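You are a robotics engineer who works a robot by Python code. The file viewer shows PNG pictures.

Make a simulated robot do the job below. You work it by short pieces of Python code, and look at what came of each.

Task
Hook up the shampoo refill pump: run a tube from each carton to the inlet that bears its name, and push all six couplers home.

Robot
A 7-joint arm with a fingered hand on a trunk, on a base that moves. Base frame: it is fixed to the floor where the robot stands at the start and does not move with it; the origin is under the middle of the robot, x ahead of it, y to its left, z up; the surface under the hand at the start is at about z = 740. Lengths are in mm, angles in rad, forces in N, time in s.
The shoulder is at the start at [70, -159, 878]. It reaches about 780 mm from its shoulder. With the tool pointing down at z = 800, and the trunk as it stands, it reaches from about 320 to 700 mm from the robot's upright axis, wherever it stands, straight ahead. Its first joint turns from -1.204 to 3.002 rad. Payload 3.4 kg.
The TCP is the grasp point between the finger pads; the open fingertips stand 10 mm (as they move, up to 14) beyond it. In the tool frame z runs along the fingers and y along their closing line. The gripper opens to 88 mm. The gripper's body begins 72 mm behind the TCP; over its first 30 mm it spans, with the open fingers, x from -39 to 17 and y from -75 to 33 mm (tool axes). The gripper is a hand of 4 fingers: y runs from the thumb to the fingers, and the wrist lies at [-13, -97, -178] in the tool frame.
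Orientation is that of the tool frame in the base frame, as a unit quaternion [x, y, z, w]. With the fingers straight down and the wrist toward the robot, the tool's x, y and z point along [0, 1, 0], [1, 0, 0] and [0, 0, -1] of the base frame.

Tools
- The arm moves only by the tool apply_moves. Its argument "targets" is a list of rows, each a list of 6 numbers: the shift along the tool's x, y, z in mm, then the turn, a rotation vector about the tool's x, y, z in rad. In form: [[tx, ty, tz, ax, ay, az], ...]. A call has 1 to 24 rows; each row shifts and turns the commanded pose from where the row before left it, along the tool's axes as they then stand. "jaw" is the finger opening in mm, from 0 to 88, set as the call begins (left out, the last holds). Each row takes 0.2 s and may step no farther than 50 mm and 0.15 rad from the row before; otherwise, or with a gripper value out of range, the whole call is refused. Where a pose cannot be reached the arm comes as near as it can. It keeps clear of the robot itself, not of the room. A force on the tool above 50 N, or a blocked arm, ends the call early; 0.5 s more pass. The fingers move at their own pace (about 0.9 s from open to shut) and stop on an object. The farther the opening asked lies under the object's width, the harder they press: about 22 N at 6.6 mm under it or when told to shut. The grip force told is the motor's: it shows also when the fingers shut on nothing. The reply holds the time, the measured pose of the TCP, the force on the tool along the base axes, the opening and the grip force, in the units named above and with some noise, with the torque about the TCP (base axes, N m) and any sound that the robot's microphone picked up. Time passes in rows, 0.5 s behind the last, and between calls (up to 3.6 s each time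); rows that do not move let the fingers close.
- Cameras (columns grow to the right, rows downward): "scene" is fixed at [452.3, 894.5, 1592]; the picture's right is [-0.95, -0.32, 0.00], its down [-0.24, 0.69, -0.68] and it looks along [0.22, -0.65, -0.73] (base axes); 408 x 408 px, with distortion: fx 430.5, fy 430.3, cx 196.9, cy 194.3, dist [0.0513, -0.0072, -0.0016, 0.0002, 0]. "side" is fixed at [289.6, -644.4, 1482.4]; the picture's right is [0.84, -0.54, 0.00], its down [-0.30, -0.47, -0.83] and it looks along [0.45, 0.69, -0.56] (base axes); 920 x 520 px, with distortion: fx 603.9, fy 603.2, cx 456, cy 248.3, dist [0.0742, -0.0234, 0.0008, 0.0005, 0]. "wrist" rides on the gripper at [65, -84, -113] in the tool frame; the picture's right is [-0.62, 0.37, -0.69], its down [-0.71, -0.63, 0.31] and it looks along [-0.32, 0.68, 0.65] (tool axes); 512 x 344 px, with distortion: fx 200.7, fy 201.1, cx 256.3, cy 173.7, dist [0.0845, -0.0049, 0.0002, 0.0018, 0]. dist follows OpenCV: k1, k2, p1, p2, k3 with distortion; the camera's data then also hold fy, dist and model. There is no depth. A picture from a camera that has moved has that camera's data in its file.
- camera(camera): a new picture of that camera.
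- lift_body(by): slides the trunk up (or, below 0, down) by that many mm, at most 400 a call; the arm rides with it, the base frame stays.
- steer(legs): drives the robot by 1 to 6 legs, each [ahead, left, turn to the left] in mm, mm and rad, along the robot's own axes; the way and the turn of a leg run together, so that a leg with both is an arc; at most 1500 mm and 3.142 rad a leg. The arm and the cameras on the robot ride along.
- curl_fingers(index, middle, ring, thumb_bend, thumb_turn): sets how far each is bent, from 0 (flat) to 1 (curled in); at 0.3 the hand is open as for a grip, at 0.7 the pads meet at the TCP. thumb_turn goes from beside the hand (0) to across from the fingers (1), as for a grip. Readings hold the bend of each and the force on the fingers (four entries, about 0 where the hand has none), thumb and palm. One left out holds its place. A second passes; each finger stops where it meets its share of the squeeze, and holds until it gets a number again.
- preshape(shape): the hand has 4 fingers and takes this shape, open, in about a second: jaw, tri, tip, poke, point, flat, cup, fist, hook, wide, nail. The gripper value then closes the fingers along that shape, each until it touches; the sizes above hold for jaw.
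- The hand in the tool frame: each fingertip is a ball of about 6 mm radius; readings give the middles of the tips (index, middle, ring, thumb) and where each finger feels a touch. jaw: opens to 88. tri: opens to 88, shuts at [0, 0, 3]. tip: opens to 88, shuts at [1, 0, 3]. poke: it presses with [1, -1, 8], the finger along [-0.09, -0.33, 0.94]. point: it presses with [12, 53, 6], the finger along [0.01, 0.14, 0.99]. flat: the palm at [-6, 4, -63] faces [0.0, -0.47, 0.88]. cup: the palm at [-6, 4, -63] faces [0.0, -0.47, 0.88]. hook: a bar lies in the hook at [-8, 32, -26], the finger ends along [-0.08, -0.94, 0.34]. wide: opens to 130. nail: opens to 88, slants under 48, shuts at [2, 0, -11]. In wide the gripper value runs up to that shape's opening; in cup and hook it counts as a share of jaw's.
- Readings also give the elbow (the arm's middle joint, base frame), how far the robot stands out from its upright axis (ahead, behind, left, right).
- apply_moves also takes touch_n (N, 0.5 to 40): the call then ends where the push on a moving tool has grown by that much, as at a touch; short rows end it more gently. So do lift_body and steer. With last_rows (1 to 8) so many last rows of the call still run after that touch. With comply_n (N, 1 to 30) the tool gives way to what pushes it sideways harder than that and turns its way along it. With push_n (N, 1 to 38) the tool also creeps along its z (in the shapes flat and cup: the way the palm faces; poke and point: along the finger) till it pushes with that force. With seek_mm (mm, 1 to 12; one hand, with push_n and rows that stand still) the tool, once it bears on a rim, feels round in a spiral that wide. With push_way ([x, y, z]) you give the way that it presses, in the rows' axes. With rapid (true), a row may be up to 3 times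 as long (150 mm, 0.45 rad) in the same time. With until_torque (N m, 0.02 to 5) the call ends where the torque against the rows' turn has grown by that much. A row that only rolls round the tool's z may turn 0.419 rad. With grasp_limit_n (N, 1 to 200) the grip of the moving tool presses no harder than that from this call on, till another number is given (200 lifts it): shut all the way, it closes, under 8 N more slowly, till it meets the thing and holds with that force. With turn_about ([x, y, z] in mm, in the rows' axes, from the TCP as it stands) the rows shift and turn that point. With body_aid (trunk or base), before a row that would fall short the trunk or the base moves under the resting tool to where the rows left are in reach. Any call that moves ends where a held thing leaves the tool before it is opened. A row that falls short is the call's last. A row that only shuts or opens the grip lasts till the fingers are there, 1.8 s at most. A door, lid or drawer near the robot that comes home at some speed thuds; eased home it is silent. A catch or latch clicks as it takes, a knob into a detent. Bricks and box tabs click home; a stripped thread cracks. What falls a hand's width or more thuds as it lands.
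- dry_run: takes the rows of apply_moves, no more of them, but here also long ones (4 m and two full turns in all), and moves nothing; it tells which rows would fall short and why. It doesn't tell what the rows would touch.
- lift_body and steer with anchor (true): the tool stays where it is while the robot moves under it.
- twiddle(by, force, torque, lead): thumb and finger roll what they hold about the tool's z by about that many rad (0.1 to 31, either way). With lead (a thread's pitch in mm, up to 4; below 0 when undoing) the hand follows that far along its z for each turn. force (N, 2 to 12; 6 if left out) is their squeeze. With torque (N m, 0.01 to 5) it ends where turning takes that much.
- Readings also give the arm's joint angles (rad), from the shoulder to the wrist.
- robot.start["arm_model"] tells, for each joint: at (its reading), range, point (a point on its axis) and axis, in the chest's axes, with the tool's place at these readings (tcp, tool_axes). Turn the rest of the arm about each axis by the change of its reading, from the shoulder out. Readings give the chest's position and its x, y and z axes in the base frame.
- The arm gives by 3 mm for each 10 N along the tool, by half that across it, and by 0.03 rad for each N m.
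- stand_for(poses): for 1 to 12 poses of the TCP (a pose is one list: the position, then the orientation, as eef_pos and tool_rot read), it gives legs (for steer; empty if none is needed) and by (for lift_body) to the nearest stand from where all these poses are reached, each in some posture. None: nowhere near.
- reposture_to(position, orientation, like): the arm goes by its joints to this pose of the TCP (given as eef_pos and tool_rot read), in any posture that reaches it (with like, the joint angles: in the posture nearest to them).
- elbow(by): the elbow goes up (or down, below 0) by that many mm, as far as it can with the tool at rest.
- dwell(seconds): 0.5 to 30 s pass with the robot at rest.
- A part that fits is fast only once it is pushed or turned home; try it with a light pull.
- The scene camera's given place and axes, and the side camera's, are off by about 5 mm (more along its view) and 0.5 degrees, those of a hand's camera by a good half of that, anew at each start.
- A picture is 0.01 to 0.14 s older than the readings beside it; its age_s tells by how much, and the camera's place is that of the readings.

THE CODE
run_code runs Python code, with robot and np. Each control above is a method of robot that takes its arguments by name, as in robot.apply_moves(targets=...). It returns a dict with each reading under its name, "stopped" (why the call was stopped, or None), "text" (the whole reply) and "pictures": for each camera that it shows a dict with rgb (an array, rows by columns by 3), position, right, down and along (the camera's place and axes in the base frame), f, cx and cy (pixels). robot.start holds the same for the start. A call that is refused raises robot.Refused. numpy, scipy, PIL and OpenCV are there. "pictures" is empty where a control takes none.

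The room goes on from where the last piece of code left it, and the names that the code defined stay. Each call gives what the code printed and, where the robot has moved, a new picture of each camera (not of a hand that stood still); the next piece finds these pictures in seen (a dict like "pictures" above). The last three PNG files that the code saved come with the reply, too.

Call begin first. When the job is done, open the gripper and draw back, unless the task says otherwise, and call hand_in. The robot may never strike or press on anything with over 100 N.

Request:
begin()

```text
The code runs in /workdir/runs/start0.
time_s: 0.0
eef_pos: [498.5, -228.8, 962.4]
tool_rot: [0.706, 0.708, 0.001, 0.0]
ft_force: [-0.3, 0.4, 0.3]
torque: [-0.03, 0.01, 0.04]
opening: 87.6
grasp_force: 0.1
shape: jaw
bend: [0.3, 0.3, 0.3, 0.3, 0.97]
finger forces: [0.0, 0.0, 0.1, 0.0, 0.1, 0.0]
fingertips: [[5.4, 48.6, 2.5], [-8.7, 50.0, 1.9], [-23.2, 49.4, 0.2], [-0.1, -49.8, 0.5]]
joint angles: [2.96, -0.258, -0.522, 1.644, 0.702, -0.929, -0.672]
elbow: [144.5, -102.8, 1144.5]
trunk travel left (down, up): [-500.0, 340.0]
robot x, y, heading: [-1.2, 0.2, 0.004]
stands out: [563.0, 225.0, 222.0, 293.0]
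chest position: [-0.2, -0.5, 877.4]
chest axes: [[1.0, 0.0, -0.0003], [0.0, 1.0, 0.0008], [0.0003, -0.0008, 1.0]]
at 0 s; pictures: scene, wrist, side
```

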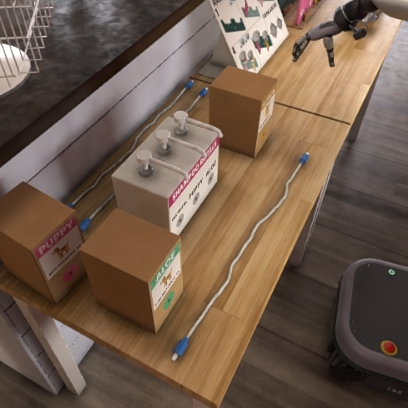

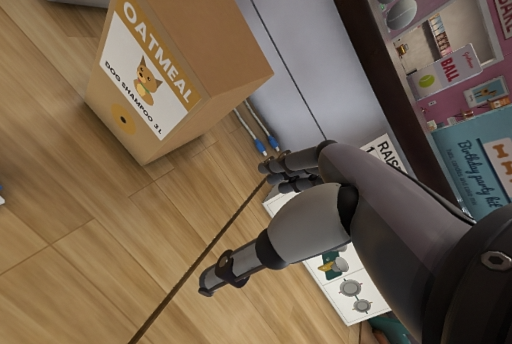

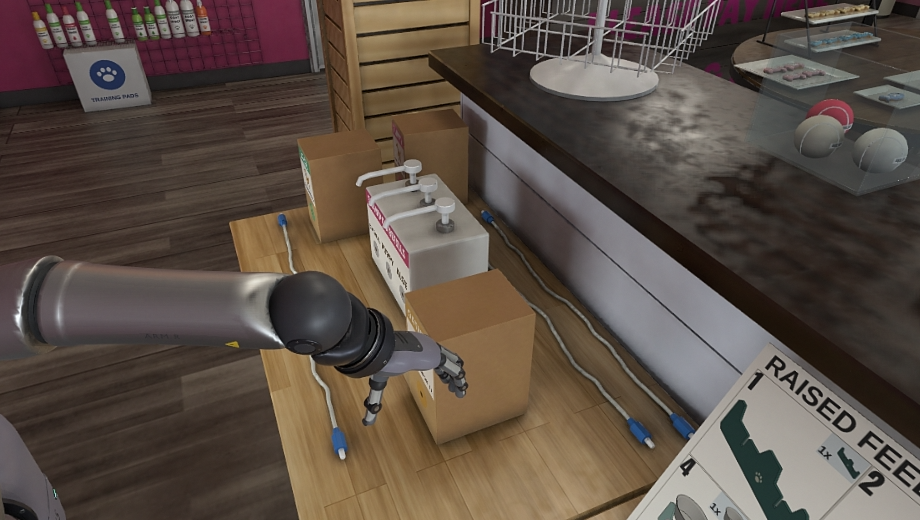

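```python
import cv2, numpy as np, time
from PIL import Image
print(robot.start.keys())
for k,v in robot.start.items():
    if k not in ('pictures','text'): print(k,v)
P=robot.start['pictures']
for k,v in P.items():
    print(k,{a:b for a,b in v.items() if a!='rgb'})
def save(img,name,s=1,crop=None):
    if crop: img=img[crop[1]:crop[3],crop[0]:crop[2]]
    im=cv2.resize(np.ascontiguousarray(img),None,fx=s,fy=s,interpolation=cv2.INTER_CUBIC)
    Image.fromarray(im).save(name)
save(P['scene']['rgb'],'a.png',3)
save(P['side']['rgb'],'b.png',3,(220,90,720,520))
```

```text
dict_keys(['stopped', 'text', 'time_s', 'eef_pos', 'tool_rot', 'ft_force', 'torque', 'opening', 'grasp_force', 'shape', 'bend', 'finger forces', 'fingertips', 'joint angles', 'elbow', 'trunk travel left (down, up)', 'robot x, y, heading', 'stands out', 'chest position', 'chest axes', 'pictures', 'arm_model'])
stopped None
time_s 0.0
eef_pos [498.5, -228.8, 962.4]
tool_rot [0.706, 0.708, 0.001, 0.0]
ft_force [-0.3, 0.4, 0.3]
torque [-0.03, 0.01, 0.04]
opening 87.6
grasp_force 0.1
shape jaw
bend [0.3, 0.3, 0.3, 0.3, 0.97]
finger forces [0.0, 0.0, 0.1, 0.0, 0.1, 0.0]
fingertips [[5.4, 48.6, 2.5], [-8.7, 50.0, 1.9], [-23.2, 49.4, 0.2], [-0.1, -49.8, 0.5]]
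joint angles [2.96, -0.258, -0.522, 1.644, 0.702, -0.929, -0.672]
elbow [144.5, -102.8, 1144.5]
trunk travel left (down, up) [-500.0, 340.0]
robot x, y, heading [-1.2, 0.2, 0.004]
stands out [563.0, 225.0, 222.0, 293.0]
chest position [-0.2, -0.5, 877.4]
chest axes [[1.0, 0.0, -0.0003], [0.0, 1.0, 0.0008], [0.0003, -0.0008, 1.0]]
arm_model {'at': [2.96043, -0.25918, -0.52168, 1.64427, 0.70162, -0.92904, -0.6723], 'range': [[-1.15192, 2.96706], [-0.40143, 2.56563], [-2.56563, 2.56563], [0.03491, 2.51327], [-2.86234, 2.86234], [-2.00713, 2.00713], [-3.00197, 3.00197]], 'point': [[69.7, -91.4, 0.4], [69.7, -158.1, 0.4], [84.3, -136.5, 80.2], [143.4, -99.9, 265.5], [230.7, -140.3, 283.2], [401.7, -239.6, 263.3], [434.9, -239.6, 219.5]], 'axis': [[0.0, -1.0, 0.0008], [0.9837, -0.0001, -0.1799], [0.1739, 0.257, 0.9506], [0.4503, 0.8378, -0.3089], [0.8607, -0.4993, -0.0997], [-0.4974, -0.7825, -0.3747], [0.6025, -0.0009, -0.7981]], 'slides': [False, False, False, False, False, False, False], 'tcp': [498.8, -227.2, 85.6], 'tool_axes': [[0.0004, 1.0, -0.0008], [1.0, -0.0004, 0.0009], [0.0009, -0.0008, -1.0]]}
scene {'position': array([ 452.3,  894.5, 1592. ]), 'right': array([-0.9465, -0.3226,  0.    ]), 'down': array([-0.2354,  0.6905, -0.684 ]), 'along': array([ 0.2207, -0.6474, -0.7295]), 'f': 430.5, 'cx': 196.9, 'cy': 194.3, 'fy': 430.3, 'dist': array([ 0.0513, -0.0072, -0.0016,  0.0002,  0.    ]), 'model': 'radial', 'age_s': 0.026}
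wrist {'position': array([ 414.7, -165.1, 1075.8]), 'right': array([ 0.3686, -0.6207,  0.692 ]), 'down': array([-0.6293, -0.7144, -0.3056]), 'along': array([ 0.6841, -0.3228, -0.6541]), 'f': 200.7, 'cx': 256.3, 'cy': 173.7, 'fy': 201.1, 'dist': array([ 0.0845, -0.0049,  0.0002,  0.0018,  0.    ]), 'model': 'radial', 'age_s': 0.035}
side {'position': array([ 289.6, -644.4, 1482.4]), 'right': array([ 0.8394, -0.5434,  0.    ]), 'down': array([-0.3049, -0.471 , -0.8277]), 'along': array([ 0.4498,  0.6948, -0.5611]), 'f': 603.9, 'cx': 456.0, 'cy': 248.3, 'fy': 603.2, 'dist': array([ 0.0742, -0.0234,  0.0008,  0.0005,  0.    ]), 'model': 'radial', 'age_s': 0.035}
at 0 s; pictures: a.png, b.png
```

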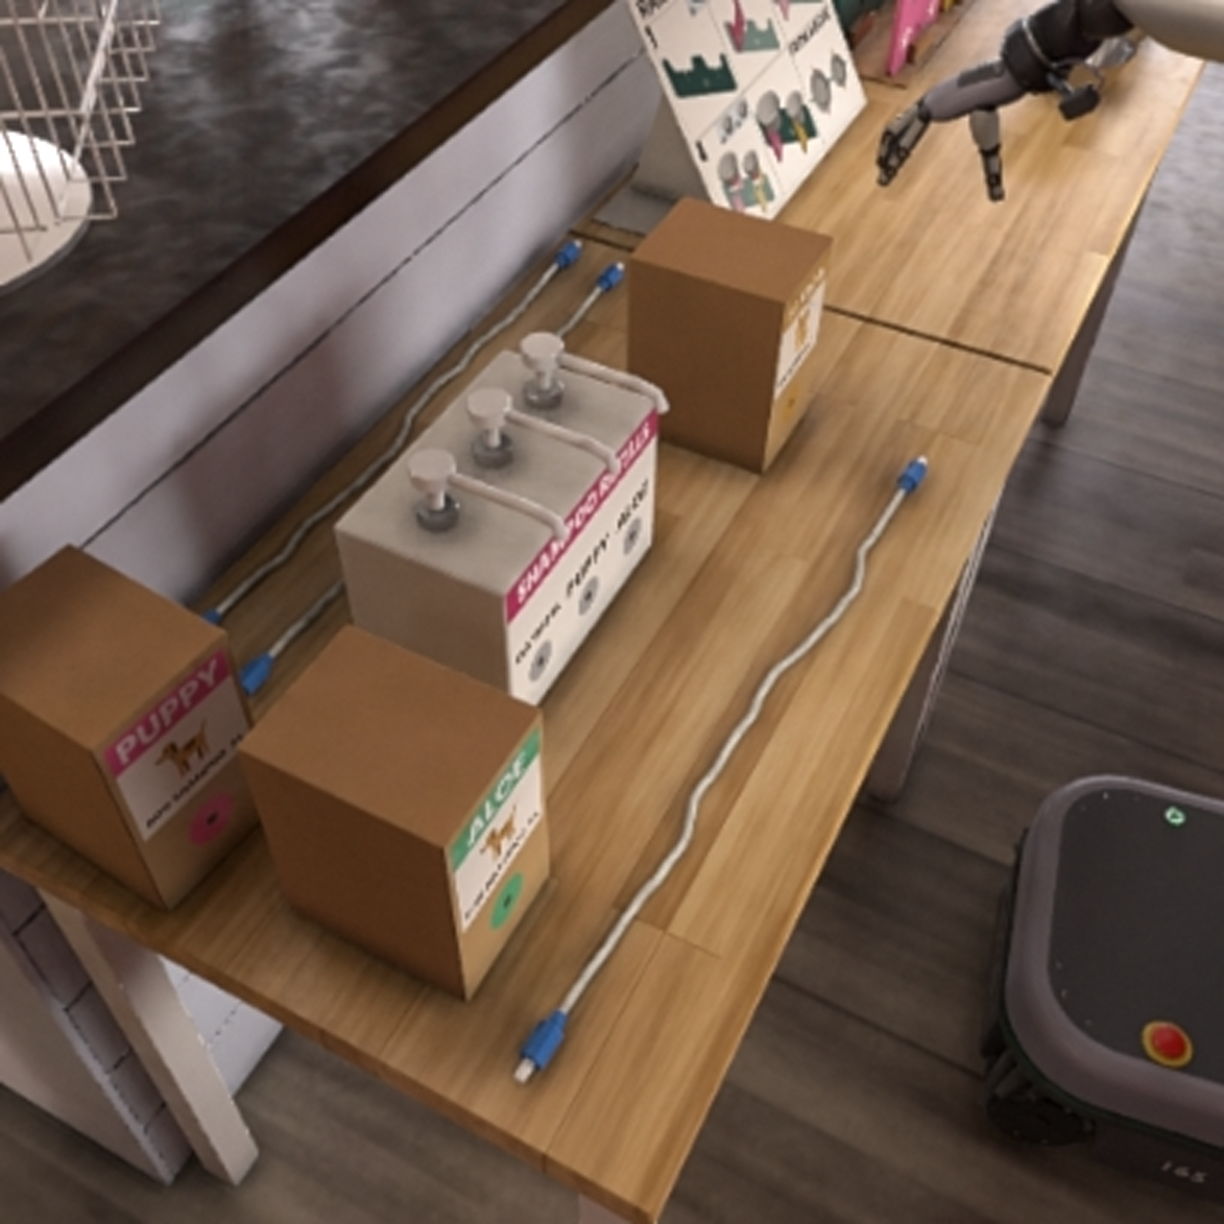

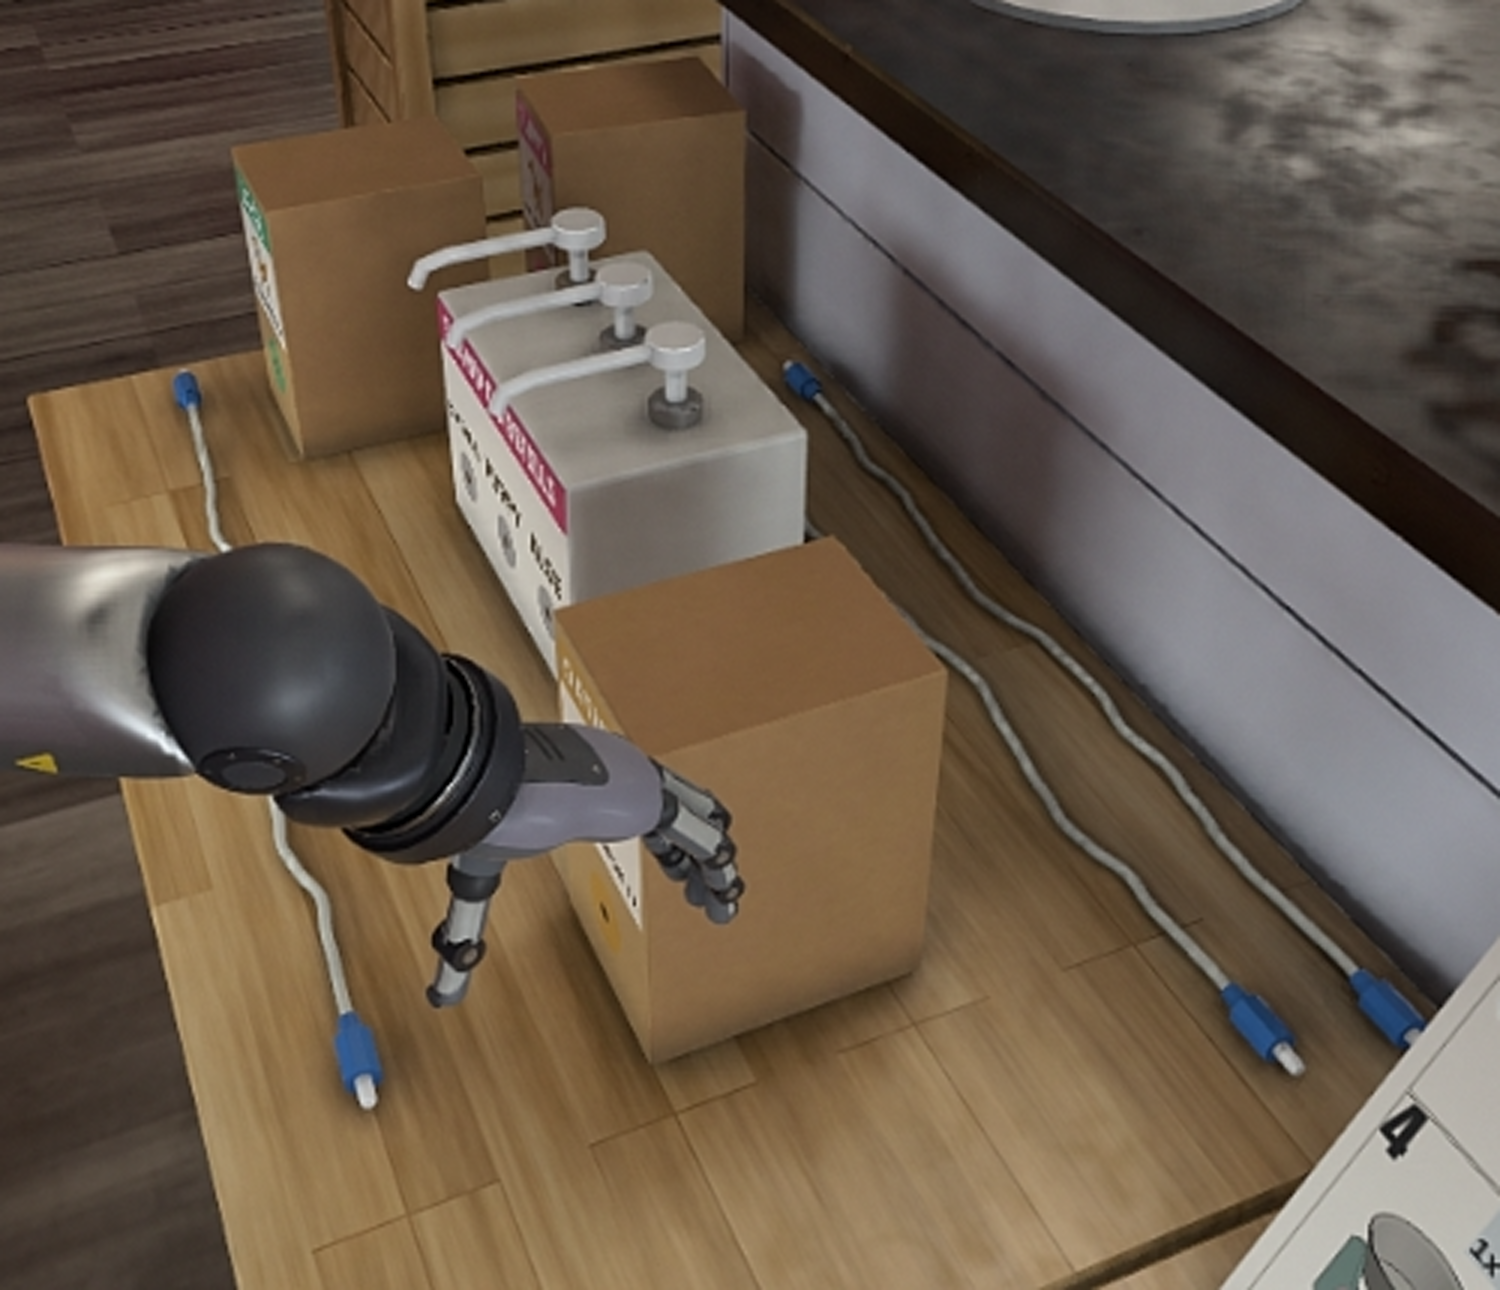

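```python
from scipy.spatial.transform import Rotation as Rot
np.set_printoptions(precision=1,suppress=True,linewidth=150)
def KD(c):
    K=np.array([[c['f'],0,c['cx']],[0,c.get('fy',c['f']),c['cy']],[0,0,1.]]); return K,np.array(c['dist'],float)
def RC(c): return np.array([c['right'],c['down'],c['along']],float)
def ray(c,uv):
    K,D=KD(c)
    p=cv2.undistortPointsIter(np.array([[uv]],float),K,D,None,None,(cv2.TERM_CRITERIA_COUNT|cv2.TERM_CRITERIA_EPS,100,1e-9))[0,0]
    d=RC(c).T@np.array([p[0],p[1],1]); return np.array(c['position'],float),d/np.linalg.norm(d)
def proj(c,X):
    K,D=KD(c); X=np.atleast_2d(np.array(X,float))
    Y=(X-c['position'])@RC(c).T
    return cv2.projectPoints(Y,np.zeros(3),np.zeros(3),K,D)[0].reshape(-1,2)
def onz(c,uv,z):
    o,d=ray(c,uv); return o+d*(z-o[2])/d[2]
def tri(obs):
    A=np.zeros((3,3));b=np.zeros(3);rs=[]
    for c,uv in obs:
        o,d=ray(c,uv);M=np.eye(3)-np.outer(d,d);A+=M;b+=M@o;rs.append((o,M))
    X=np.linalg.solve(A,b); return X,np.array([np.linalg.norm(M@(X-o)) for o,M in rs])
S0=P['scene'];D0=P['side'];W0=P['wrist']
def a(u,v): return ((u+.5)/3-.5,(v+.5)/3-.5)
def b(u,v): return ((u+.5)/3-.5+220,(v+.5)/3-.5+90)
pts={'oat top FL(y+)':((783,303),(556,609)),'oat top FR':((831,238),(645,757)),'oat top BR':((686,198),(946,669)),'oat top BL':((629,255),(833,537)),
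'aloe top FL':((445,850),(232,150)),'aloe top FR':((541,709),(266,210)),'aloe top BR':((350,625),(482,176)),'aloe top BL':((239,746),(436,117)),
'puppy top FL':((91,742),(516,92)),'puppy top FR':((226,631),(542,132)),'puppy top BR':((70,547),(744,109)),
'pump top FL':((506,592),(439,294)),'pump top FR':((657,409),(567,484)),'pump top BR':((507,351),(806,431)),'pump top BL':((335,526),(645,252)),
'in oat':((540,661),(468,477)),'in puppy':((588,595),(507,540)),'in aloe':((632,536),(549,612)),
'oat port':((791,403),(604,912)),'aloe port':((507,902),(277,372)),
't1 R':((912,477),(357,1052)),'t1 L':((543,1041),(187,391)),'t2 R':((611,277),(1258,1021)),'t3 R':((567,255),(1388,1006)),
'table FL':((655,1222),(28,396)),'knob1':((431,465),(578,221)),'knob3':((541,345),(675,338))}
for k,(p,q) in pts.items():
    print(k,*tri([(S0,a(*p)),(D0,b(*q))]))
print('t2L',onz(S0,a(256,674),750),'t3L',onz(D0,b(802,381),750))
print('table front',onz(S0,a(1048,372),740),onz(S0,a(570,232),740))
```

```text
oat top FL(y+) [597.  -38.5 949.1] [1.4 1.4]
oat top FR [ 579.  -149.1  949.9] [1.2 1.2]
oat top BR [ 722.5 -173.6  949.9] [0.6 0.6]
oat top BL [741.9 -63.3 950.2] [2.5 2.5]
aloe top FL [658.6 547.9 948.1] [0.5 0.5]
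aloe top FR [640.8 437.5 951.2] [0.8 0.8]
aloe top BR [785.9 411.2 949.6] [0.1 0.1]
aloe top BL [805.3 521.8 949.5] [0.6 0.6]
puppy top FL [888.6 547.4 945.2] [5.2 5.2]
puppy top FR [854.6 446.9 954.6] [2.1 2.1]
puppy top BR [1001.4  408.3  950.3] [0.8 0.8]
pump top FL [709.6 325.3 919.5] [1.1 1.1]
pump top FR [670.9  91.1 916.9] [1.6 1.6]
pump top BR [813.   61.6 919. ] [0.1 0.1]
pump top BL [853.6 304.5 919.5] [1.6 1.6]
in oat [701.6 286.2 801.2] [1.7 1.7]
in puppy [688.9 207.1 802.2] [1.1 1.1]
in aloe [675.8 128.3 801.8] [0.8 0.8]
oat port [585.5 -94.4 801.3] [1.4 1.4]
aloe port [649.1 491.  797.3] [2.1 2.1]
t1 R [459.2 -73.1 761. ] [0.9 0.9]
t1 L [599.3 559.5 761.7] [1.2 1.2]
t2 R [ 834.1 -294.9  763.8] [1. 1.]
t3 R [ 895.7 -321.4  762.9] [1.5 1.5]
table FL [499.7 637.3 749.6] [0.2 0.2]
knob1 [785.4 272.5 973.3] [0.8 0.8]
knob3 [759.4 114.2 973.3] [1.7 1.7]
t2L [939.3 335.8 750. ] t3L [1009.5  334.   750. ]
table front [ 352.1 -308.1  740. ] [ 922.8 -404.4  740. ]
at 0 s; pictures: none, as the robot has not moved
```

```python
TH=np.radians(-9.3)
RT=Rot.from_euler('z',TH).as_matrix()   # table frame axes in base frame
def T(u,v,z): return RT@np.array([u,v,z],float)
def toT(p): return RT.T@np.array(p,float)
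last=robot.start
def upd(r):
    global last
    last=r; return r
def pose(r=None):
    r=r or last
    return np.array(r['eef_pos'],float),Rot.from_quat(r['tool_rot']).as_matrix()
def rows_between(p0,R0,p1,R1,step=40,astep=0.12,nmin=1):
    rv=Rot.from_matrix(R0.T@R1).as_rotvec()
    n=max(nmin,int(np.ceil(np.linalg.norm(p1-p0)/step)),int(np.ceil(np.linalg.norm(rv)/astep)))
    rows=[];R=R0.copy()
    for i in range(n):
        rows.append(list(R.T@((p1-p0)/n))+list(rv/n)); R=R@Rot.from_rotvec(rv/n).as_matrix()
    return [[float(x) for x in r] for r in rows]
def st(r=None):
    r=r or last; p,R=pose(r)
    print('t',r['time_s'],'T',toT(p),'F_T',toT(r['ft_force']),'tq',np.round(toT(r['torque'])*1000),'open',r['opening'],'gf',r['grasp_force'],'stop',r['stopped'],'q',r['joint angles'])
def goto(p1,R1=None,step=40,astep=0.12,quiet=False,**kw):
    p0,R0=pose()
    if R1 is None: R1=R0
    rows=rows_between(p0,R0,np.array(p1,float),R1,step,astep)
    for i in range(0,len(rows),24):
        r=upd(robot.apply_moves(targets=rows[i:i+24],**kw))
        if r['stopped']: print('STOP',r['text']);break
    if not quiet: st()
    return r
def dry(p1,R1=None):
    p0,R0=pose()
    if R1 is None: R1=R0
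    n=12
    rows=rows_between(p0,R0,np.array(p1,float),R1,1e9,1e9,n)
    return robot.dry_run(targets=rows)['text']
RDOWN=np.array([[0,1,0],[1,0,0],[0,0,-1.]]).T
def Rz(deg): return Rot.from_euler('z',deg,degrees=True).as_matrix()
def Rx(deg): return Rot.from_euler('x',deg,degrees=True).as_matrix()
def Ry(deg): return Rot.from_euler('y',deg,degrees=True).as_matrix()
shots={}
def snap(name,cam='wrist'):
    r=robot.camera(camera=cam); c=r['pictures'][cam]; shots[name]=c; return c
print(dry(T(500,150,1000),RT@RDOWN))
r=goto(T(500,-100,1000),RT@RDOWN)
r=goto(T(500,150,1000),RT@RDOWN)
print(r['text'])
print(r['pictures'].keys())
```

```text
would fall short: row 2, 3, 4, 5, 6, 7, 8, 9, 10, 11, 12 (row 2: the arm would meet the robot's body; short by 23.0 mm and 0.017 rad; another posture of the arm reaches the last pose; with body_aid the robot looks for a place from which the rows are in reach)
fingertips at the last pose, as now bent (base frame): [[568.0, 65.0, 997.0], [567.0, 51.0, 996.0], [565.0, 37.0, 999.0], [470.0, 76.0, 998.0]]
t 1.5 T [ 527.7 -139.7  965.1] F_T [0.1 0.5 0. ] tq [  2. -10. -10.] open 87.8 gf 0.1 stop None q [2.96, -0.302, -0.541, 1.649, 0.731, -0.949, -0.66]
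t 2.1 T [ 526.2 -123.9  968.3] F_T [0.6 0.3 0. ] tq [-33.  15. -20.] open 87.8 gf 0.1 stop None q [2.967, -0.337, -0.525, 1.651, 0.738, -0.956, -0.62]
time_s: 2.1
eef_pos: [499.3, -207.3, 968.3]
tool_rot: [0.717, 0.697, 0.0, -0.001]
ft_force: [0.6, 0.2, 0.0]
torque: [-0.03, 0.02, -0.02]
opening: 87.8
grasp_force: 0.1
shape: jaw
bend: [0.3, 0.3, 0.3, 0.3, 0.97]
finger forces: [0.0, 0.0, 0.0, 0.0, 0.0, 0.0]
fingertips: [[5.4, 48.6, 2.5], [-8.7, 50.0, 1.9], [-23.2, 49.4, 0.2], [-0.1, -49.8, 0.5]]
joint angles: [2.967, -0.337, -0.525, 1.651, 0.738, -0.956, -0.62]
elbow: [140.1, -78.9, 1138.0]
out of reach, approached as far as the arm can: row 1 (row 1: the arm would meet the robot's body; short by 21.0 mm and 0.017 rad)
joints allow a turn about the tool's z of: [0.0, -1.92]
trunk travel left (down, up): [-500.0, 340.0]
robot x, y, heading: [-1.2, 0.2, 0.004]
stands out: [562.0, 225.0, 222.0, 269.0]
chest position: [-0.2, -0.2, 877.9]
chest axes: [[1.0, 0.0, -0.0003], [0.0, 1.0, 0.0004], [0.0003, -0.0004, 1.0]]
dict_keys([])
at 2 s; pictures: scene, wrist, side
```

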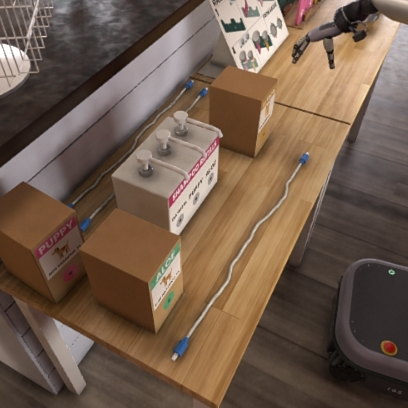

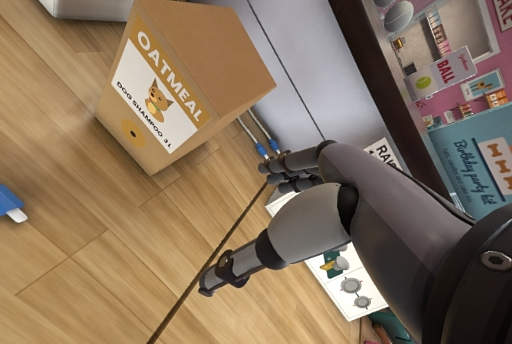

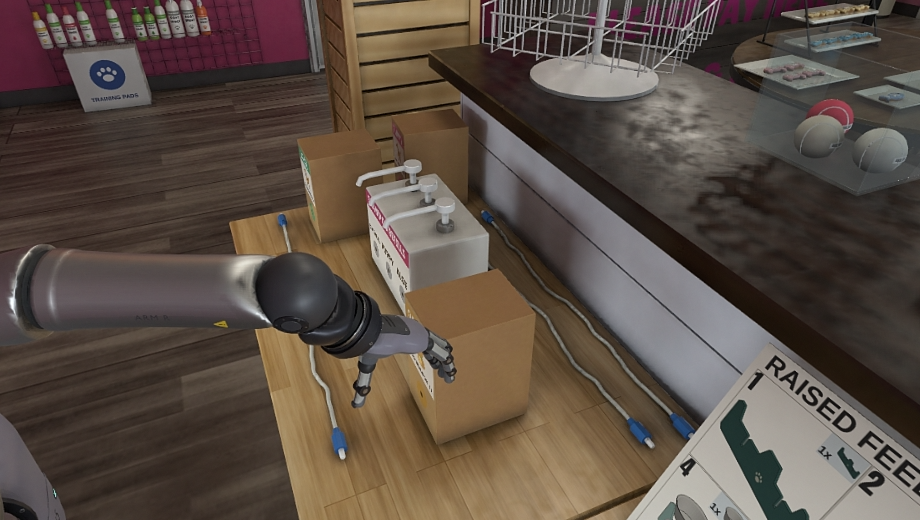

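```python
AM=robot.start['arm_model']
QAT=np.array(AM['at']);QR=np.array(AM['range']);PT=np.array(AM['point'],float);AX=np.array(AM['axis'],float);AX/=np.linalg.norm(AX,axis=1)[:,None]
TCP0=np.array(AM['tcp']);TA0=np.array(AM['tool_axes']).T
def rod(a,t):
    K=np.array([[0,-a[2],a[1]],[a[2],0,-a[0]],[-a[1],a[0],0]]);return np.eye(3)+np.sin(t)*K+(1-np.cos(t))*K@K
def fk(q):
    R=np.eye(3);t=np.zeros(3);ps=[];axs=[]
    for i in range(7):
        ps.append(R@PT[i]+t);axs.append(R@AX[i])
        Ri=rod(AX[i],q[i]-QAT[i]); t=R@(PT[i]-Ri@PT[i])+t; R=R@Ri
    return R@TCP0+t,R@TA0,np.array(ps),np.array(axs)
p,R,ps,axs=fk(last['joint angles']);print(p+last['chest position'],last['eef_pos']);print(ps+last['chest position'])
print('q=0',fk(np.zeros(7))[2],fk(np.zeros(7))[0])
for k,(p,q) in pts.items():
    print(k,toT(tri([(S0,a(*p)),(D0,b(*q))])[0]))
print('puppy port',toT(onz(S0,a(211,819),800)))
for nm,uv in [('puppy FL top',(91,742)),('puppy FR top',(226,631)),('puppy BR top',(70,547))]: print(nm,toT(onz(S0,a(*uv),950)))
print('puppy FL bot',toT(onz(S0,a(167,907),750)),'aloe FL bot',toT(onz(S0,a(467,997),750)))
print('t2L',toT(onz(S0,a(256,674),762)),'t3L',toT(onz(D0,b(802,381),762)))
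print('table front',toT(onz(S0,a(1048,372),750)),toT(onz(S0,a(570,232),750)))
print('wall base',toT(onz(D0,b(1450,1000),750)),toT(onz(D0,b(750,295),750)))
for z in (1000,1050,1080,1100):
    print(z,'counter edge',toT(onz(D0,(430,51),z)),toT(onz(D0,(919,385),z)),toT(onz(S0,a(0,440),z)),toT(onz(S0,a(560,5),z)))
print('base corner',onz(S0,a(1090,790),300),onz(S0,a(1010,1060),300),onz(S0,a(1090,790),200),onz(S0,a(1010,1060),200))
print('legs',toT(onz(S0,a(880,795),0)),toT(onz(S0,a(1055,420),0)),toT(onz(S0,a(235,1180),0)))
print('spouts',toT(tri([(S0,a(563,533)),(D0,b(415,285))])[0]),toT(tri([(S0,a(663,408)),(D0,b(497,412))])[0]))
print('sign',toT(onz(S0,a(770,218),750)),toT(onz(S0,a(867,103),750)),toT(onz(S0,a(595,218),750)))
```

```text
[ 497.2 -206.2  969.5] [499.3, -207.3, 968.3]
[[  69.5  -91.6  878.3]
 [  69.5 -158.3  878.3]
 [  83.2 -130.5  956.3]
 [ 140.5  -79.  1138.6]
 [ 228.1 -117.3 1159.4]
 [ 399.9 -216.3 1147.2]
 [ 433.1 -217.1 1103.4]]
q=0 [[  69.7  -91.4    0.4]
 [  69.7 -158.1    0.5]
 [  69.7 -158.1  -83.4]
 [  41.2 -158.3 -279.3]
 [  69.8 -158.4 -372.8]
 [  69.8 -158.6 -571.6]
 [  69.8 -158.6 -626.5]] [  40.2 -146.2 -771.9]
oat top FL(y+) [595.3  58.5 949.1]
oat top FR [595.5 -53.5 949.9]
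oat top BR [741.  -54.6 949.9]
oat top BL [742.4  57.4 950.2]
aloe top FL [561.4 647.1 948.1]
aloe top FR [561.7 535.3 951.2]
aloe top BR [709.2 532.8 949.6]
aloe top BL [710.4 645.1 949.5]
puppy top FL [788.5 683.8 945.2]
puppy top FR [771.1 579.1 954.6]
puppy top BR [922.3 564.8 950.3]
pump top FL [647.7 435.7 919.5]
pump top FR [647.4 198.3 916.9]
pump top BR [792.4 192.1 919. ]
pump top BL [793.2 438.4 919.5]
in oat [646.1 395.9 801.2]
in puppy [646.4 315.7 802.2]
in aloe [646.2 235.8 801.8]
oat port [593.    1.5 801.3]
aloe port [561.2 589.4 797.3]
t1 R [464.9   2.1 761. ]
t1 L [501.  649.  761.7]
t2 R [ 870.8 -156.2  763.8]
t3 R [ 935.9 -172.5  762.9]
table FL [390.1 709.6 749.6]
knob1 [731.  395.9 973.3]
knob3 [730.9 235.4 973.3]
puppy port [783.1 632.6 800. ]
puppy FL top [791.4 684.5 950. ]
puppy FR top [777.2 575.6 950. ]
puppy BR top [921.4 565.  950. ]
puppy FL bot [793. 685. 750.] aloe FL bot [566.3 642.3 750. ]
t2L [864.6 489.9 762. ] t3L [933.2 475.  762. ]
table front [ 396.2 -233.   750. ] [ 968.1 -235.8  750. ]
wall base [ 974.6 -174.3  750. ] [963.7 636.6 750. ]
1000 counter edge [ 993.2  966.8 1000. ] [1014.2 -361.4 1000. ] [ 989.3  539.3 1000. ] [ 990.8 -261.6 1000. ]
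1050 counter edge [ 930.6  805.5 1050. ] [ 949.5 -385.  1050. ] [ 931.3  574.5 1050. ] [ 932.6 -158.8 1050. ]
1080 counter edge [ 893.1  708.8 1080. ] [ 910.7 -399.1 1080. ] [ 896.4  595.6 1080. ] [ 897.7  -97.1 1080. ]
1100 counter edge [ 868.1  644.3 1100. ] [ 884.8 -408.6 1100. ] [ 873.2  609.7 1100. ] [ 874.4  -56.  1100. ]
base corner [ 176.6 -125.1  300. ] [229.9 236.8 300. ] [ 155.3 -204.   200. ] [212.7 185.9 200. ]
legs [ 434.6 -185.8    0. ] [  429.8 -1151.8     0. ] [922.3 679.5   0. ]
spouts [623.4 393.7 952.3] [623.4 234.4 950.9]
sign [ 769.6 -375.8  750. ] [ 765.7 -701.3  750. ] [ 956.3 -277.1  750. ]
at 2 s; pictures: none, as the robot has not moved
```

```python
def ik(p,R,q0,iters=80,center=0.0):
    q=np.array(q0,float);mid=QR.mean(1);hr=(QR[:,1]-QR[:,0])/2
    for it in range(iters):
        pp,RR,ps,axs=fk(q)
        e=np.r_[(p-pp)/300,Rot.from_matrix(R@RR.T).as_rotvec()]
        J=np.vstack([np.cross(axs,pp-ps).T/300,axs.T])
        Ji=J.T@np.linalg.inv(J@J.T+1e-3*np.eye(6))
        dq=Ji@e
        if center and it<iters-10: dq+=(np.eye(7)-Ji@J)@(-center*((q-mid)/hr)**3)
        m=np.abs(dq).max()
        if m>0.4:dq*=0.4/m
        q=np.clip(q+dq,QR[:,0]+.01,QR[:,1]-.01)
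        if not center and np.linalg.norm(e)<1e-3:break
    return q,np.linalg.norm(e)
def chest(u,v,hd,z):   # in table frame
    return T(u,v,z),RT@Rz(hd)
def cur_chest(r=None):
    r=r or last; return np.array(r['chest position']),np.array(r['chest axes']).T
def marg(q): return np.minimum(q-QR[:,0],QR[:,1]-q).min()
rng=np.random.default_rng(0)
def sols(p,R,ch,n=14,center=0.3):
    c,Rc=ch;out=[]
    for i in range(n):
        q,e=ik(Rc.T@(p-c),Rc.T@R,rng.uniform(QR[:,0],QR[:,1]),60,center)
        if e<5e-3 and not any(np.abs(q-o).max()<0.5 for o in out): out.append(q)
    return out
def desc(q,ch):
    c,Rc=ch;ps=fk(q)[2]@Rc.T+c
    return 'q %s m %.2f elbow %s wrist %s'%(np.array2string(q,precision=2),marg(q),toT(ps[3]).round(),toT(ps[5]).round())
def Rins(kind,tilt,roll=0,yaw=0):
    # coupler nose along table +u (turned by yaw); kind 1: nose toward tool +x, kind 2: nose toward tool -x
    t=np.radians(tilt);z=np.array([np.sin(t),0,-np.cos(t)]);y=np.array([0,-1. if kind==1 else 1.,0]);x=np.cross(y,z)
    return RT@Rz(yaw)@Rx(roll)@np.array([x,y,z]).T
for ch in [chest(100,400,0,1150),chest(100,400,0,1000)]:
    print('chest',toT(ch[0]))
    for nm,p,R in [('pick front',T(480,300,762),RT@RDOWN),('ins2',T(610,316,800),Rins(2,30)),('ins1',T(610,316,800),Rins(1,30)),('ins1 left',T(610,116,800),Rins(1,30)),('back',T(870,300,762),RT@RDOWN)]:
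        print(nm)
        for q in sols(p,R,ch): print('   ',desc(q,ch))
```

```text
chest [ 100.  400. 1150.]
pick front
    q [ 1.42  0.86  0.88  2.23  0.21  1.16 -1.22] m 0.28 elbow [ 364.   44. 1103.] wrist [383. 287. 940.]
ins2
    q [1.65 0.81 0.83 1.75 1.8  0.08 2.04] m 0.76 elbow [ 378.   53. 1147.] wrist [532. 219. 960.]
    q [ 1.93  0.46  0.32  1.75 -1.5   0.33 -0.6 ] m 0.76 elbow [ 418.  126. 1214.] wrist [532. 219. 960.]
    q [ 1.71  0.77  0.73  1.75 -0.68 -0.03 -1.71] m 0.76 elbow [ 385.   61. 1160.] wrist [532. 219. 960.]
    q [ 1.63  0.83  0.86  1.75 -1.39 -0.1  -1.07] m 0.76 elbow [ 376.   51. 1144.] wrist [532. 219. 960.]
    q [ 1.84  0.63  0.51  1.75  1.49 -0.15  2.55] m 0.46 elbow [ 402.   89. 1190.] wrist [532. 219. 960.]
ins1
    q [ 1.86 -0.11  0.45  1.64 -1.74 -1.14 -2.77] m 0.23 elbow [ 442.  285. 1203.] wrist [510. 413. 948.]
    q [1.74 0.08 0.64 1.64 1.22 1.34 0.31] m 0.48 elbow [ 450.  238. 1176.] wrist [510. 413. 948.]
ins1 left
    q [ 1.95 -0.13 -0.19  1.81  1.06  0.54  0.76] m 0.27 elbow [ 439.  273. 1226.] wrist [510. 213. 948.]
    q [1.87 0.58 0.39 1.81 0.84 1.12 0.22] m 0.70 elbow [ 406.   97. 1197.] wrist [510. 213. 948.]
    q [ 1.95 -0.11 -0.18  1.82 -2.08 -0.56 -2.4 ] m 0.29 elbow [ 439.  268. 1227.] wrist [510. 213. 948.]
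    q [ 1.42  0.95  1.09  1.82 -2.58 -1.43  2.99] m 0.02 elbow [ 348.   29. 1110.] wrist [510. 213. 948.]
back
chest [ 100.  400. 1000.]
pick front
ins2
    q [ 1.96  0.99  0.97  1.96 -1.32 -0.45 -0.97] m 0.55 elbow [ 336.   21. 1051.] wrist [532. 219. 960.]
    q [ 2.47  0.22  0.06  1.96 -1.76  0.5   0.01] m 0.50 elbow [ 362.  183. 1197.] wrist [532. 219. 960.]
    q [ 2.27  0.78  0.54  1.96 -0.66 -0.21 -1.45] m 0.55 elbow [ 345.   56. 1117.] wrist [532. 219. 960.]
    q [-1.12  2.17 -2.24  1.97 -1.27 -0.41 -0.99] m 0.03 elbow [ 337.   24. 1061.] wrist [532. 219. 960.]
ins1
    q [2.13 0.21 0.78 1.88 1.43 1.45 0.13] m 0.55 elbow [ 416.  203. 1131.] wrist [510. 413. 948.]
ins1 left
    q [ 1.96  1.06  0.94  2.05 -2.28 -1.57  2.81] m 0.19 elbow [ 322.    9. 1044.] wrist [510. 213. 948.]
    q [ 2.46 -0.08 -0.14  2.05 -1.75 -0.49 -2.92] m 0.08 elbow [ 367.  259. 1200.] wrist [510. 213. 948.]
    q [ 1.95  1.06  0.95  2.05  0.86  1.57 -0.33] m 0.44 elbow [ 322.    9. 1044.] wrist [510. 213. 948.]
    q [-1.08  2.13 -2.33  2.05  0.9   1.52 -0.29] m 0.07 elbow [ 325.   15. 1062.] wrist [510. 213. 948.]
    q [ 2.4   0.63  0.3   2.05  1.13  1.15 -0.06] m 0.46 elbow [ 345.   84. 1153.] wrist [510. 213. 948.]
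back
at 2 s; pictures: none, as the robot has not moved
```

```python
def goto(p1,R1=None,step=40,astep=0.12,quiet=False,**kw):
    p0,R0=pose()
    if R1 is None: R1=R0
    rows=rows_between(p0,R0,np.array(p1,float),R1,step,astep)
    for i in range(0,len(rows),24):
        r=upd(robot.apply_moves(targets=rows[i:i+24],**kw))
        if r['stopped']: print('STOP',r['stopped']);break
        if 'out of reach' in r['text']:
            raise RuntimeError([l for l in r['text'].split('\n') if 'out of reach' in l][0])
    if not quiet: st()
    return r
def base_T(r=None):
    r=r or last; x,y,h=r['robot x, y, heading']; t=toT([x,y,0]); return t[0],t[1],np.degrees(h-TH)
def drive(u,v,hd=0,**kw):
    x,y,h=last['robot x, y, heading']; g=T(u,v,0); h1=TH+np.radians(hd)
    d=Rz(np.degrees(h)).T@(g-np.array([x,y,0])); dh=h1-h
    legs=[]
    if abs(dh)>0.01:
        legs=[[0,0,float(dh)]]; d=Rz(np.degrees(h1)).T@(g-np.array([x,y,0]))
    if np.linalg.norm(d)>2: legs.append([float(d[0]),float(d[1]),0])
    r=upd(robot.steer(legs=legs,**kw)); print('base',np.round(base_T(),1),r['stopped']); return r
upd(robot.lift_body(by=260)); st()
drive(20,400,0); st()
print(last['text'])
```

```text
t 5.7 T [ 525.3 -124.1 1227.9] F_T [-0.1 -0.  -0.1] tq [-11.   8.  20.] open 87.8 gf 0.1 stop None q [2.96, -0.349, -0.539, 1.648, 0.754, -0.967, -0.628]
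base [ 24.8 395.5   0.2] None
t 9.3 T [ 519.4  190.7 1229.3] F_T [-0.9 -0.3  1.1] tq [ -5. -31.   0.] open 87.8 gf 0.0 stop None q [2.96, -0.347, -0.539, 1.644, 0.754, -0.969, -0.627]
time_s: 9.3
eef_pos: [543.4, 104.3, 1229.3]
tool_rot: [0.771, 0.637, 0.0, -0.001]
ft_force: [-0.9, -0.2, 1.1]
torque: [-0.01, -0.03, 0.0]
opening: 87.8
grasp_force: 0.0
shape: jaw
bend: [0.3, 0.3, 0.3, 0.3, 0.97]
finger forces: [0.0, 0.0, 0.0, 0.1, 0.0, 0.0]
fingertips: [[5.4, 48.6, 2.5], [-8.7, 50.0, 1.9], [-23.2, 49.4, 0.2], [-0.1, -49.8, 0.5]]
joint angles: [2.96, -0.347, -0.539, 1.644, 0.754, -0.969, -0.627]
elbow: [210.2, 291.0, 1393.8]
trunk travel left (down, up): [-759.0, 81.0]
robot x, y, heading: [88.4, 386.3, -0.159]
stands out: [562.0, 246.0, 248.0, 268.0]
chest position: [85.4, 389.3, 1136.8]
chest axes: [[0.9866, -0.1629, -0.0003], [0.1629, 0.9866, 0.0003], [0.0003, -0.0004, 1.0]]
at 9 s; pictures: scene, wrist, side
```

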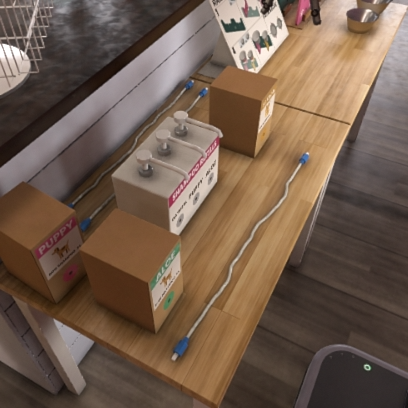

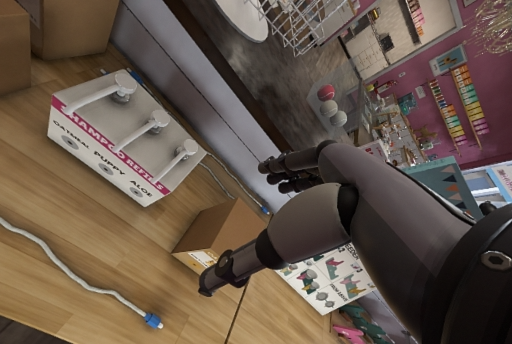

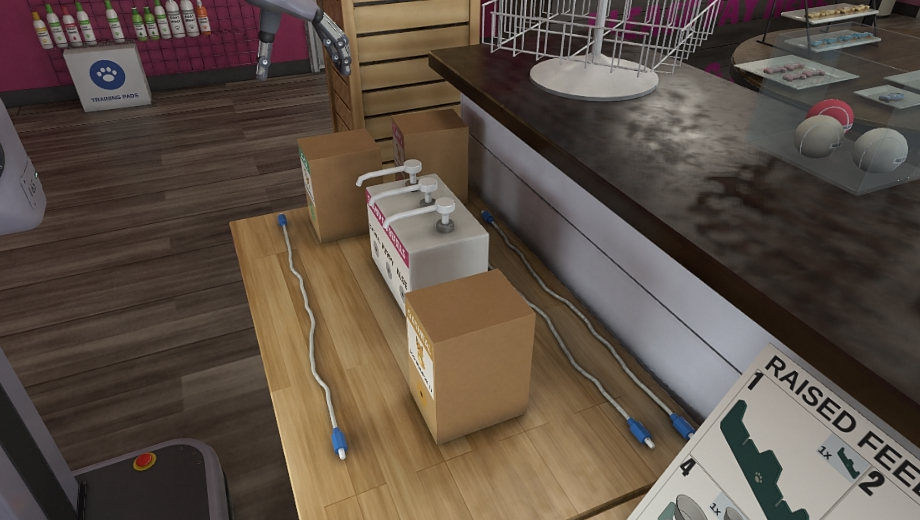

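```python
ch=cur_chest()
for q in sols(T(520,300,1120),RT@RDOWN,ch): print(desc(q,ch))
for q in sols(T(520,300,900),RT@RDOWN,ch): print(desc(q,ch))
def repo(p,R,like):
    r=upd(robot.reposture_to(position=[float(x) for x in p],orientation=[float(x) for x in Rot.from_matrix(R).as_quat()],like=[float(x) for x in like])); st(); return r
```

```text
q [ 2.26  0.84  1.28  1.93  1.51  1.32 -2.05] m 0.58 elbow [ 255.   49. 1263.] wrist [ 423.  288. 1298.]
q [-0.75  2.33 -2.01  1.93 -1.57 -1.23  1.1 ] m 0.23 elbow [ 244.   55. 1284.] wrist [ 423.  287. 1298.]
q [ 2.88  0.41  0.47  1.93 -1.07 -0.72  0.94] m 0.09 elbow [ 184.  139. 1383.] wrist [ 423.  287. 1298.]
q [ 1.59  0.79  2.08  1.93 -1.96 -1.75  1.  ] m 0.25 elbow [ 305.   59. 1156.] wrist [ 423.  287. 1298.]
q [ 1.79  0.87  1.13  2.07  0.88  1.08 -1.7 ] m 0.44 elbow [ 289.   42. 1168.] wrist [ 423.  288. 1078.]
q [-1.14  2.37 -2.27  2.07  0.92  0.95 -1.57] m 0.01 elbow [ 294.   59. 1210.] wrist [ 423.  288. 1078.]
q [ 2.47 -0.07  0.12  2.07  0.38  0.27 -0.27] m 0.33 elbow [ 287.  264. 1337.] wrist [ 423.  287. 1078.]
q [ 2.31  0.45  0.46  2.07  0.94  0.63 -1.24] m 0.44 elbow [ 298.  130. 1292.] wrist [ 423.  288. 1078.]
at 9 s; pictures: none, as the robot has not moved
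```

```python
repo(T(520,300,1120),RT@RDOWN,[2.26,0.84,1.28,1.93,1.51,1.32,-2.05])
snap('hi1')
goto(T(520,330,1020)); snap('hi2')
goto(T(520,330,860)); c=snap('pump1'); save(c['rgb'],'a.png',3)
```

```text
t 12.7 T [ 520.8  300.  1119.9] F_T [-1.3 -0.4 -0.4] tq [-2. 10. 30.] open 87.9 gf 0.1 stop None q [2.283, 0.836, 1.26, 1.934, 1.52, 1.311, -2.046]
t 13.9 T [ 517.8  329.  1022. ] F_T [-0.1  0.5  0.1] tq [ 18.  13. -20.] open 87.9 gf 0.1 stop None q [2.143, 0.768, 1.136, 2.056, 1.281, 1.173, -1.784]
t 15.4 T [519.5 331.3 858.3] F_T [0.4 0.1 0.6] tq [-25. -34. -20.] open 87.9 gf 0.1 stop None q [1.792, 0.689, 0.974, 2.011, 0.792, 1.018, -1.482]
at 15 s; pictures: scene, wrist, side, a.png
```

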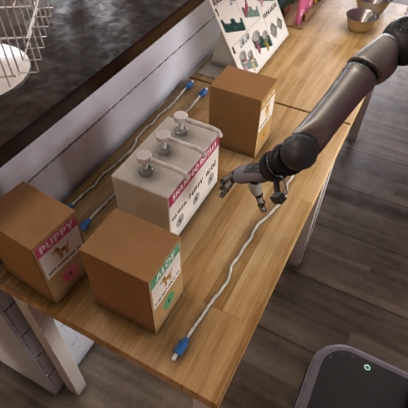

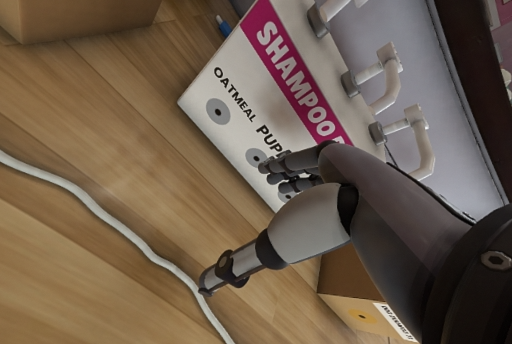

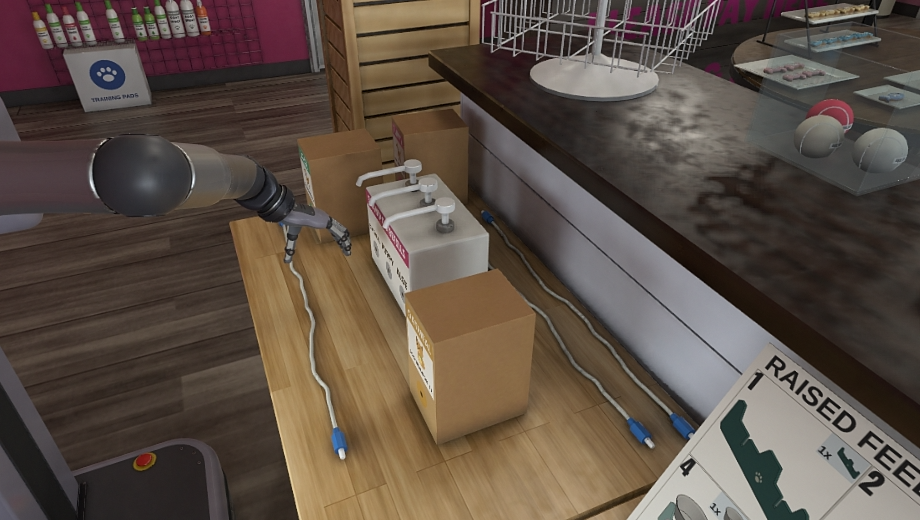

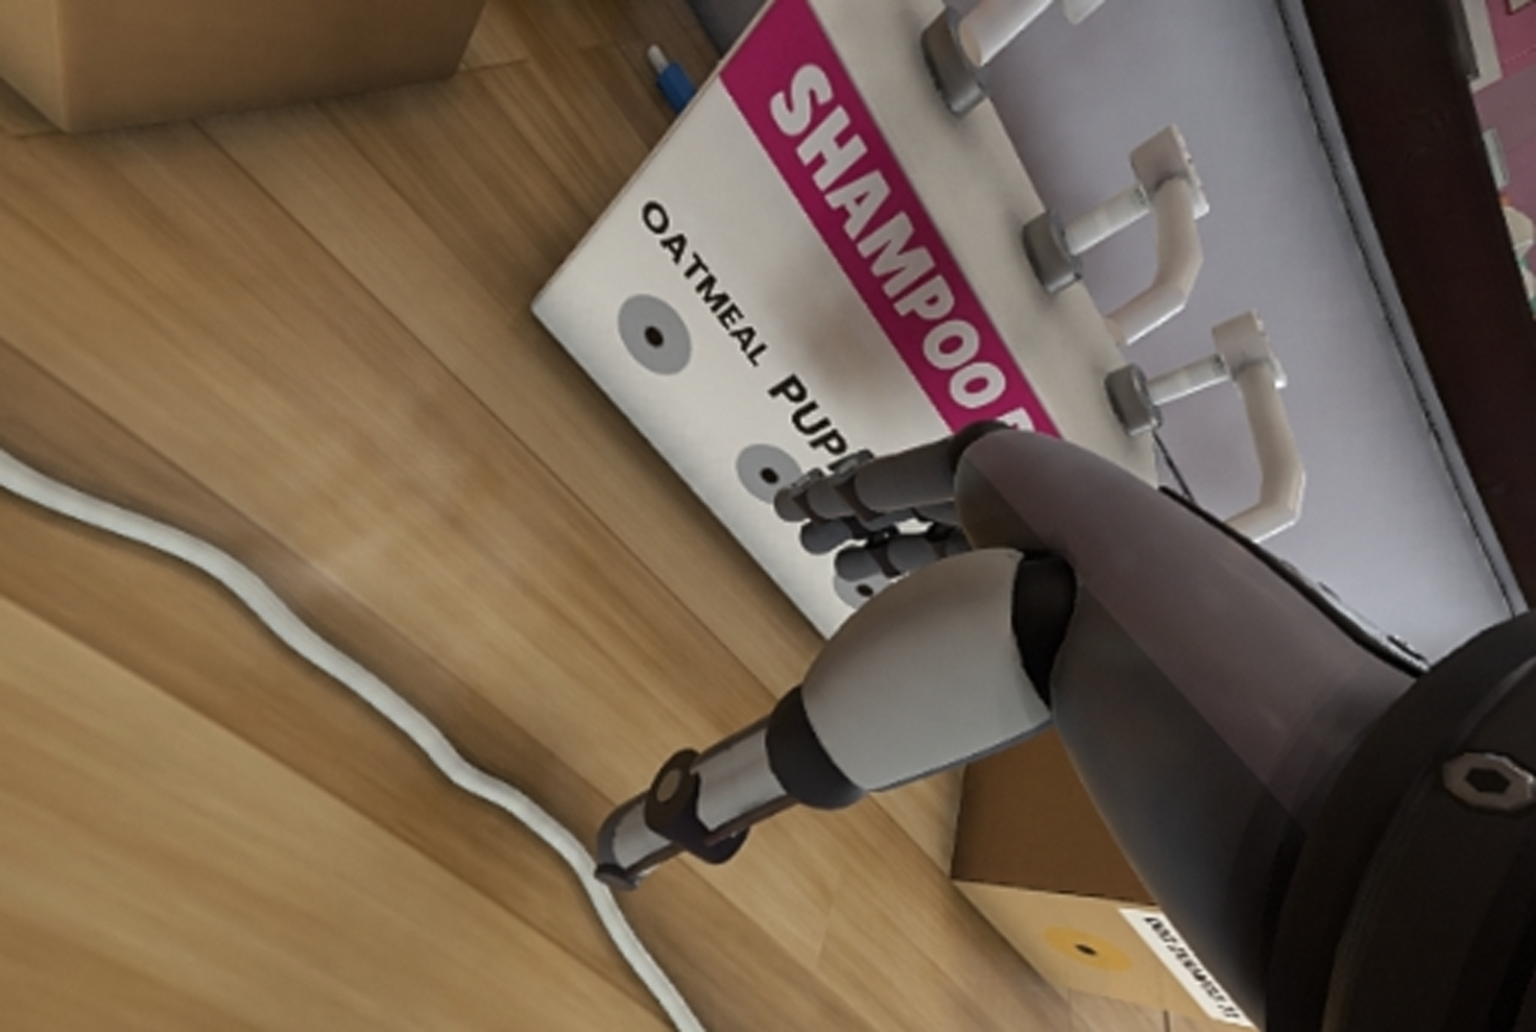

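```python
for i in range(4):
    r=robot.camera(camera='wrist'); c=r['pictures']['wrist']
    print({k:v for k,v in r.items() if k not in('pictures','text')}, c['position'],np.array2string(c['along'],precision=4))
for i in range(5):
    r=upd(robot.dwell(seconds=0.5)); print(r['eef_pos'],r['tool_rot'],r['robot x, y, heading'],r['chest position'],r['ft_force'])
goto(T(480,0,830)); c=snap('t1R_a'); save(c['rgb'],'a.png',3)
```

```text
{'stopped': None, 'taken': ''} [492.3 319.4 971.4] [ 0.6219 -0.4302 -0.6543]
{'stopped': None, 'taken': ''} [492.3 319.4 971.4] [ 0.6219 -0.4302 -0.6543]
{'stopped': None, 'taken': ''} [492.3 319.4 971.4] [ 0.6219 -0.4302 -0.6543]
{'stopped': None, 'taken': ''} [492.3 319.4 971.4] [ 0.6219 -0.4302 -0.6543]
[566.1, 243.1, 858.2] [0.762, 0.647, 0.0, 0.0] [88.4, 386.4, -0.159] [86.4, 388.3, 1139.6] [0.3, 0.2, 0.3]
[566.1, 243.1, 858.4] [0.763, 0.647, 0.0, 0.0] [88.4, 386.4, -0.159] [86.4, 388.3, 1139.6] [-0.5, -0.5, 0.1]
[566.1, 243.0, 858.4] [0.763, 0.647, 0.0, 0.0] [88.4, 386.4, -0.159] [86.4, 388.3, 1139.6] [0.2, 0.2, -0.5]
[566.1, 243.1, 858.3] [0.763, 0.647, 0.0, 0.0] [88.4, 386.4, -0.159] [86.4, 388.3, 1139.6] [0.4, 0.1, 0.3]
[566.1, 243.1, 858.4] [0.763, 0.647, 0.0, 0.0] [88.4, 386.4, -0.159] [86.4, 388.3, 1139.6] [-0.1, 0.4, 0.0]
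t 20.3 T [481.7   0.1 830.4] F_T [ 0.   0.4 -0.3] tq [ 34. -25.  10.] open 87.9 gf 0.1 stop None q [2.042, 1.573, 0.695, 1.77, 1.243, 0.55, -2.761]
at 20 s; pictures: scene, wrist, side, a.png
```

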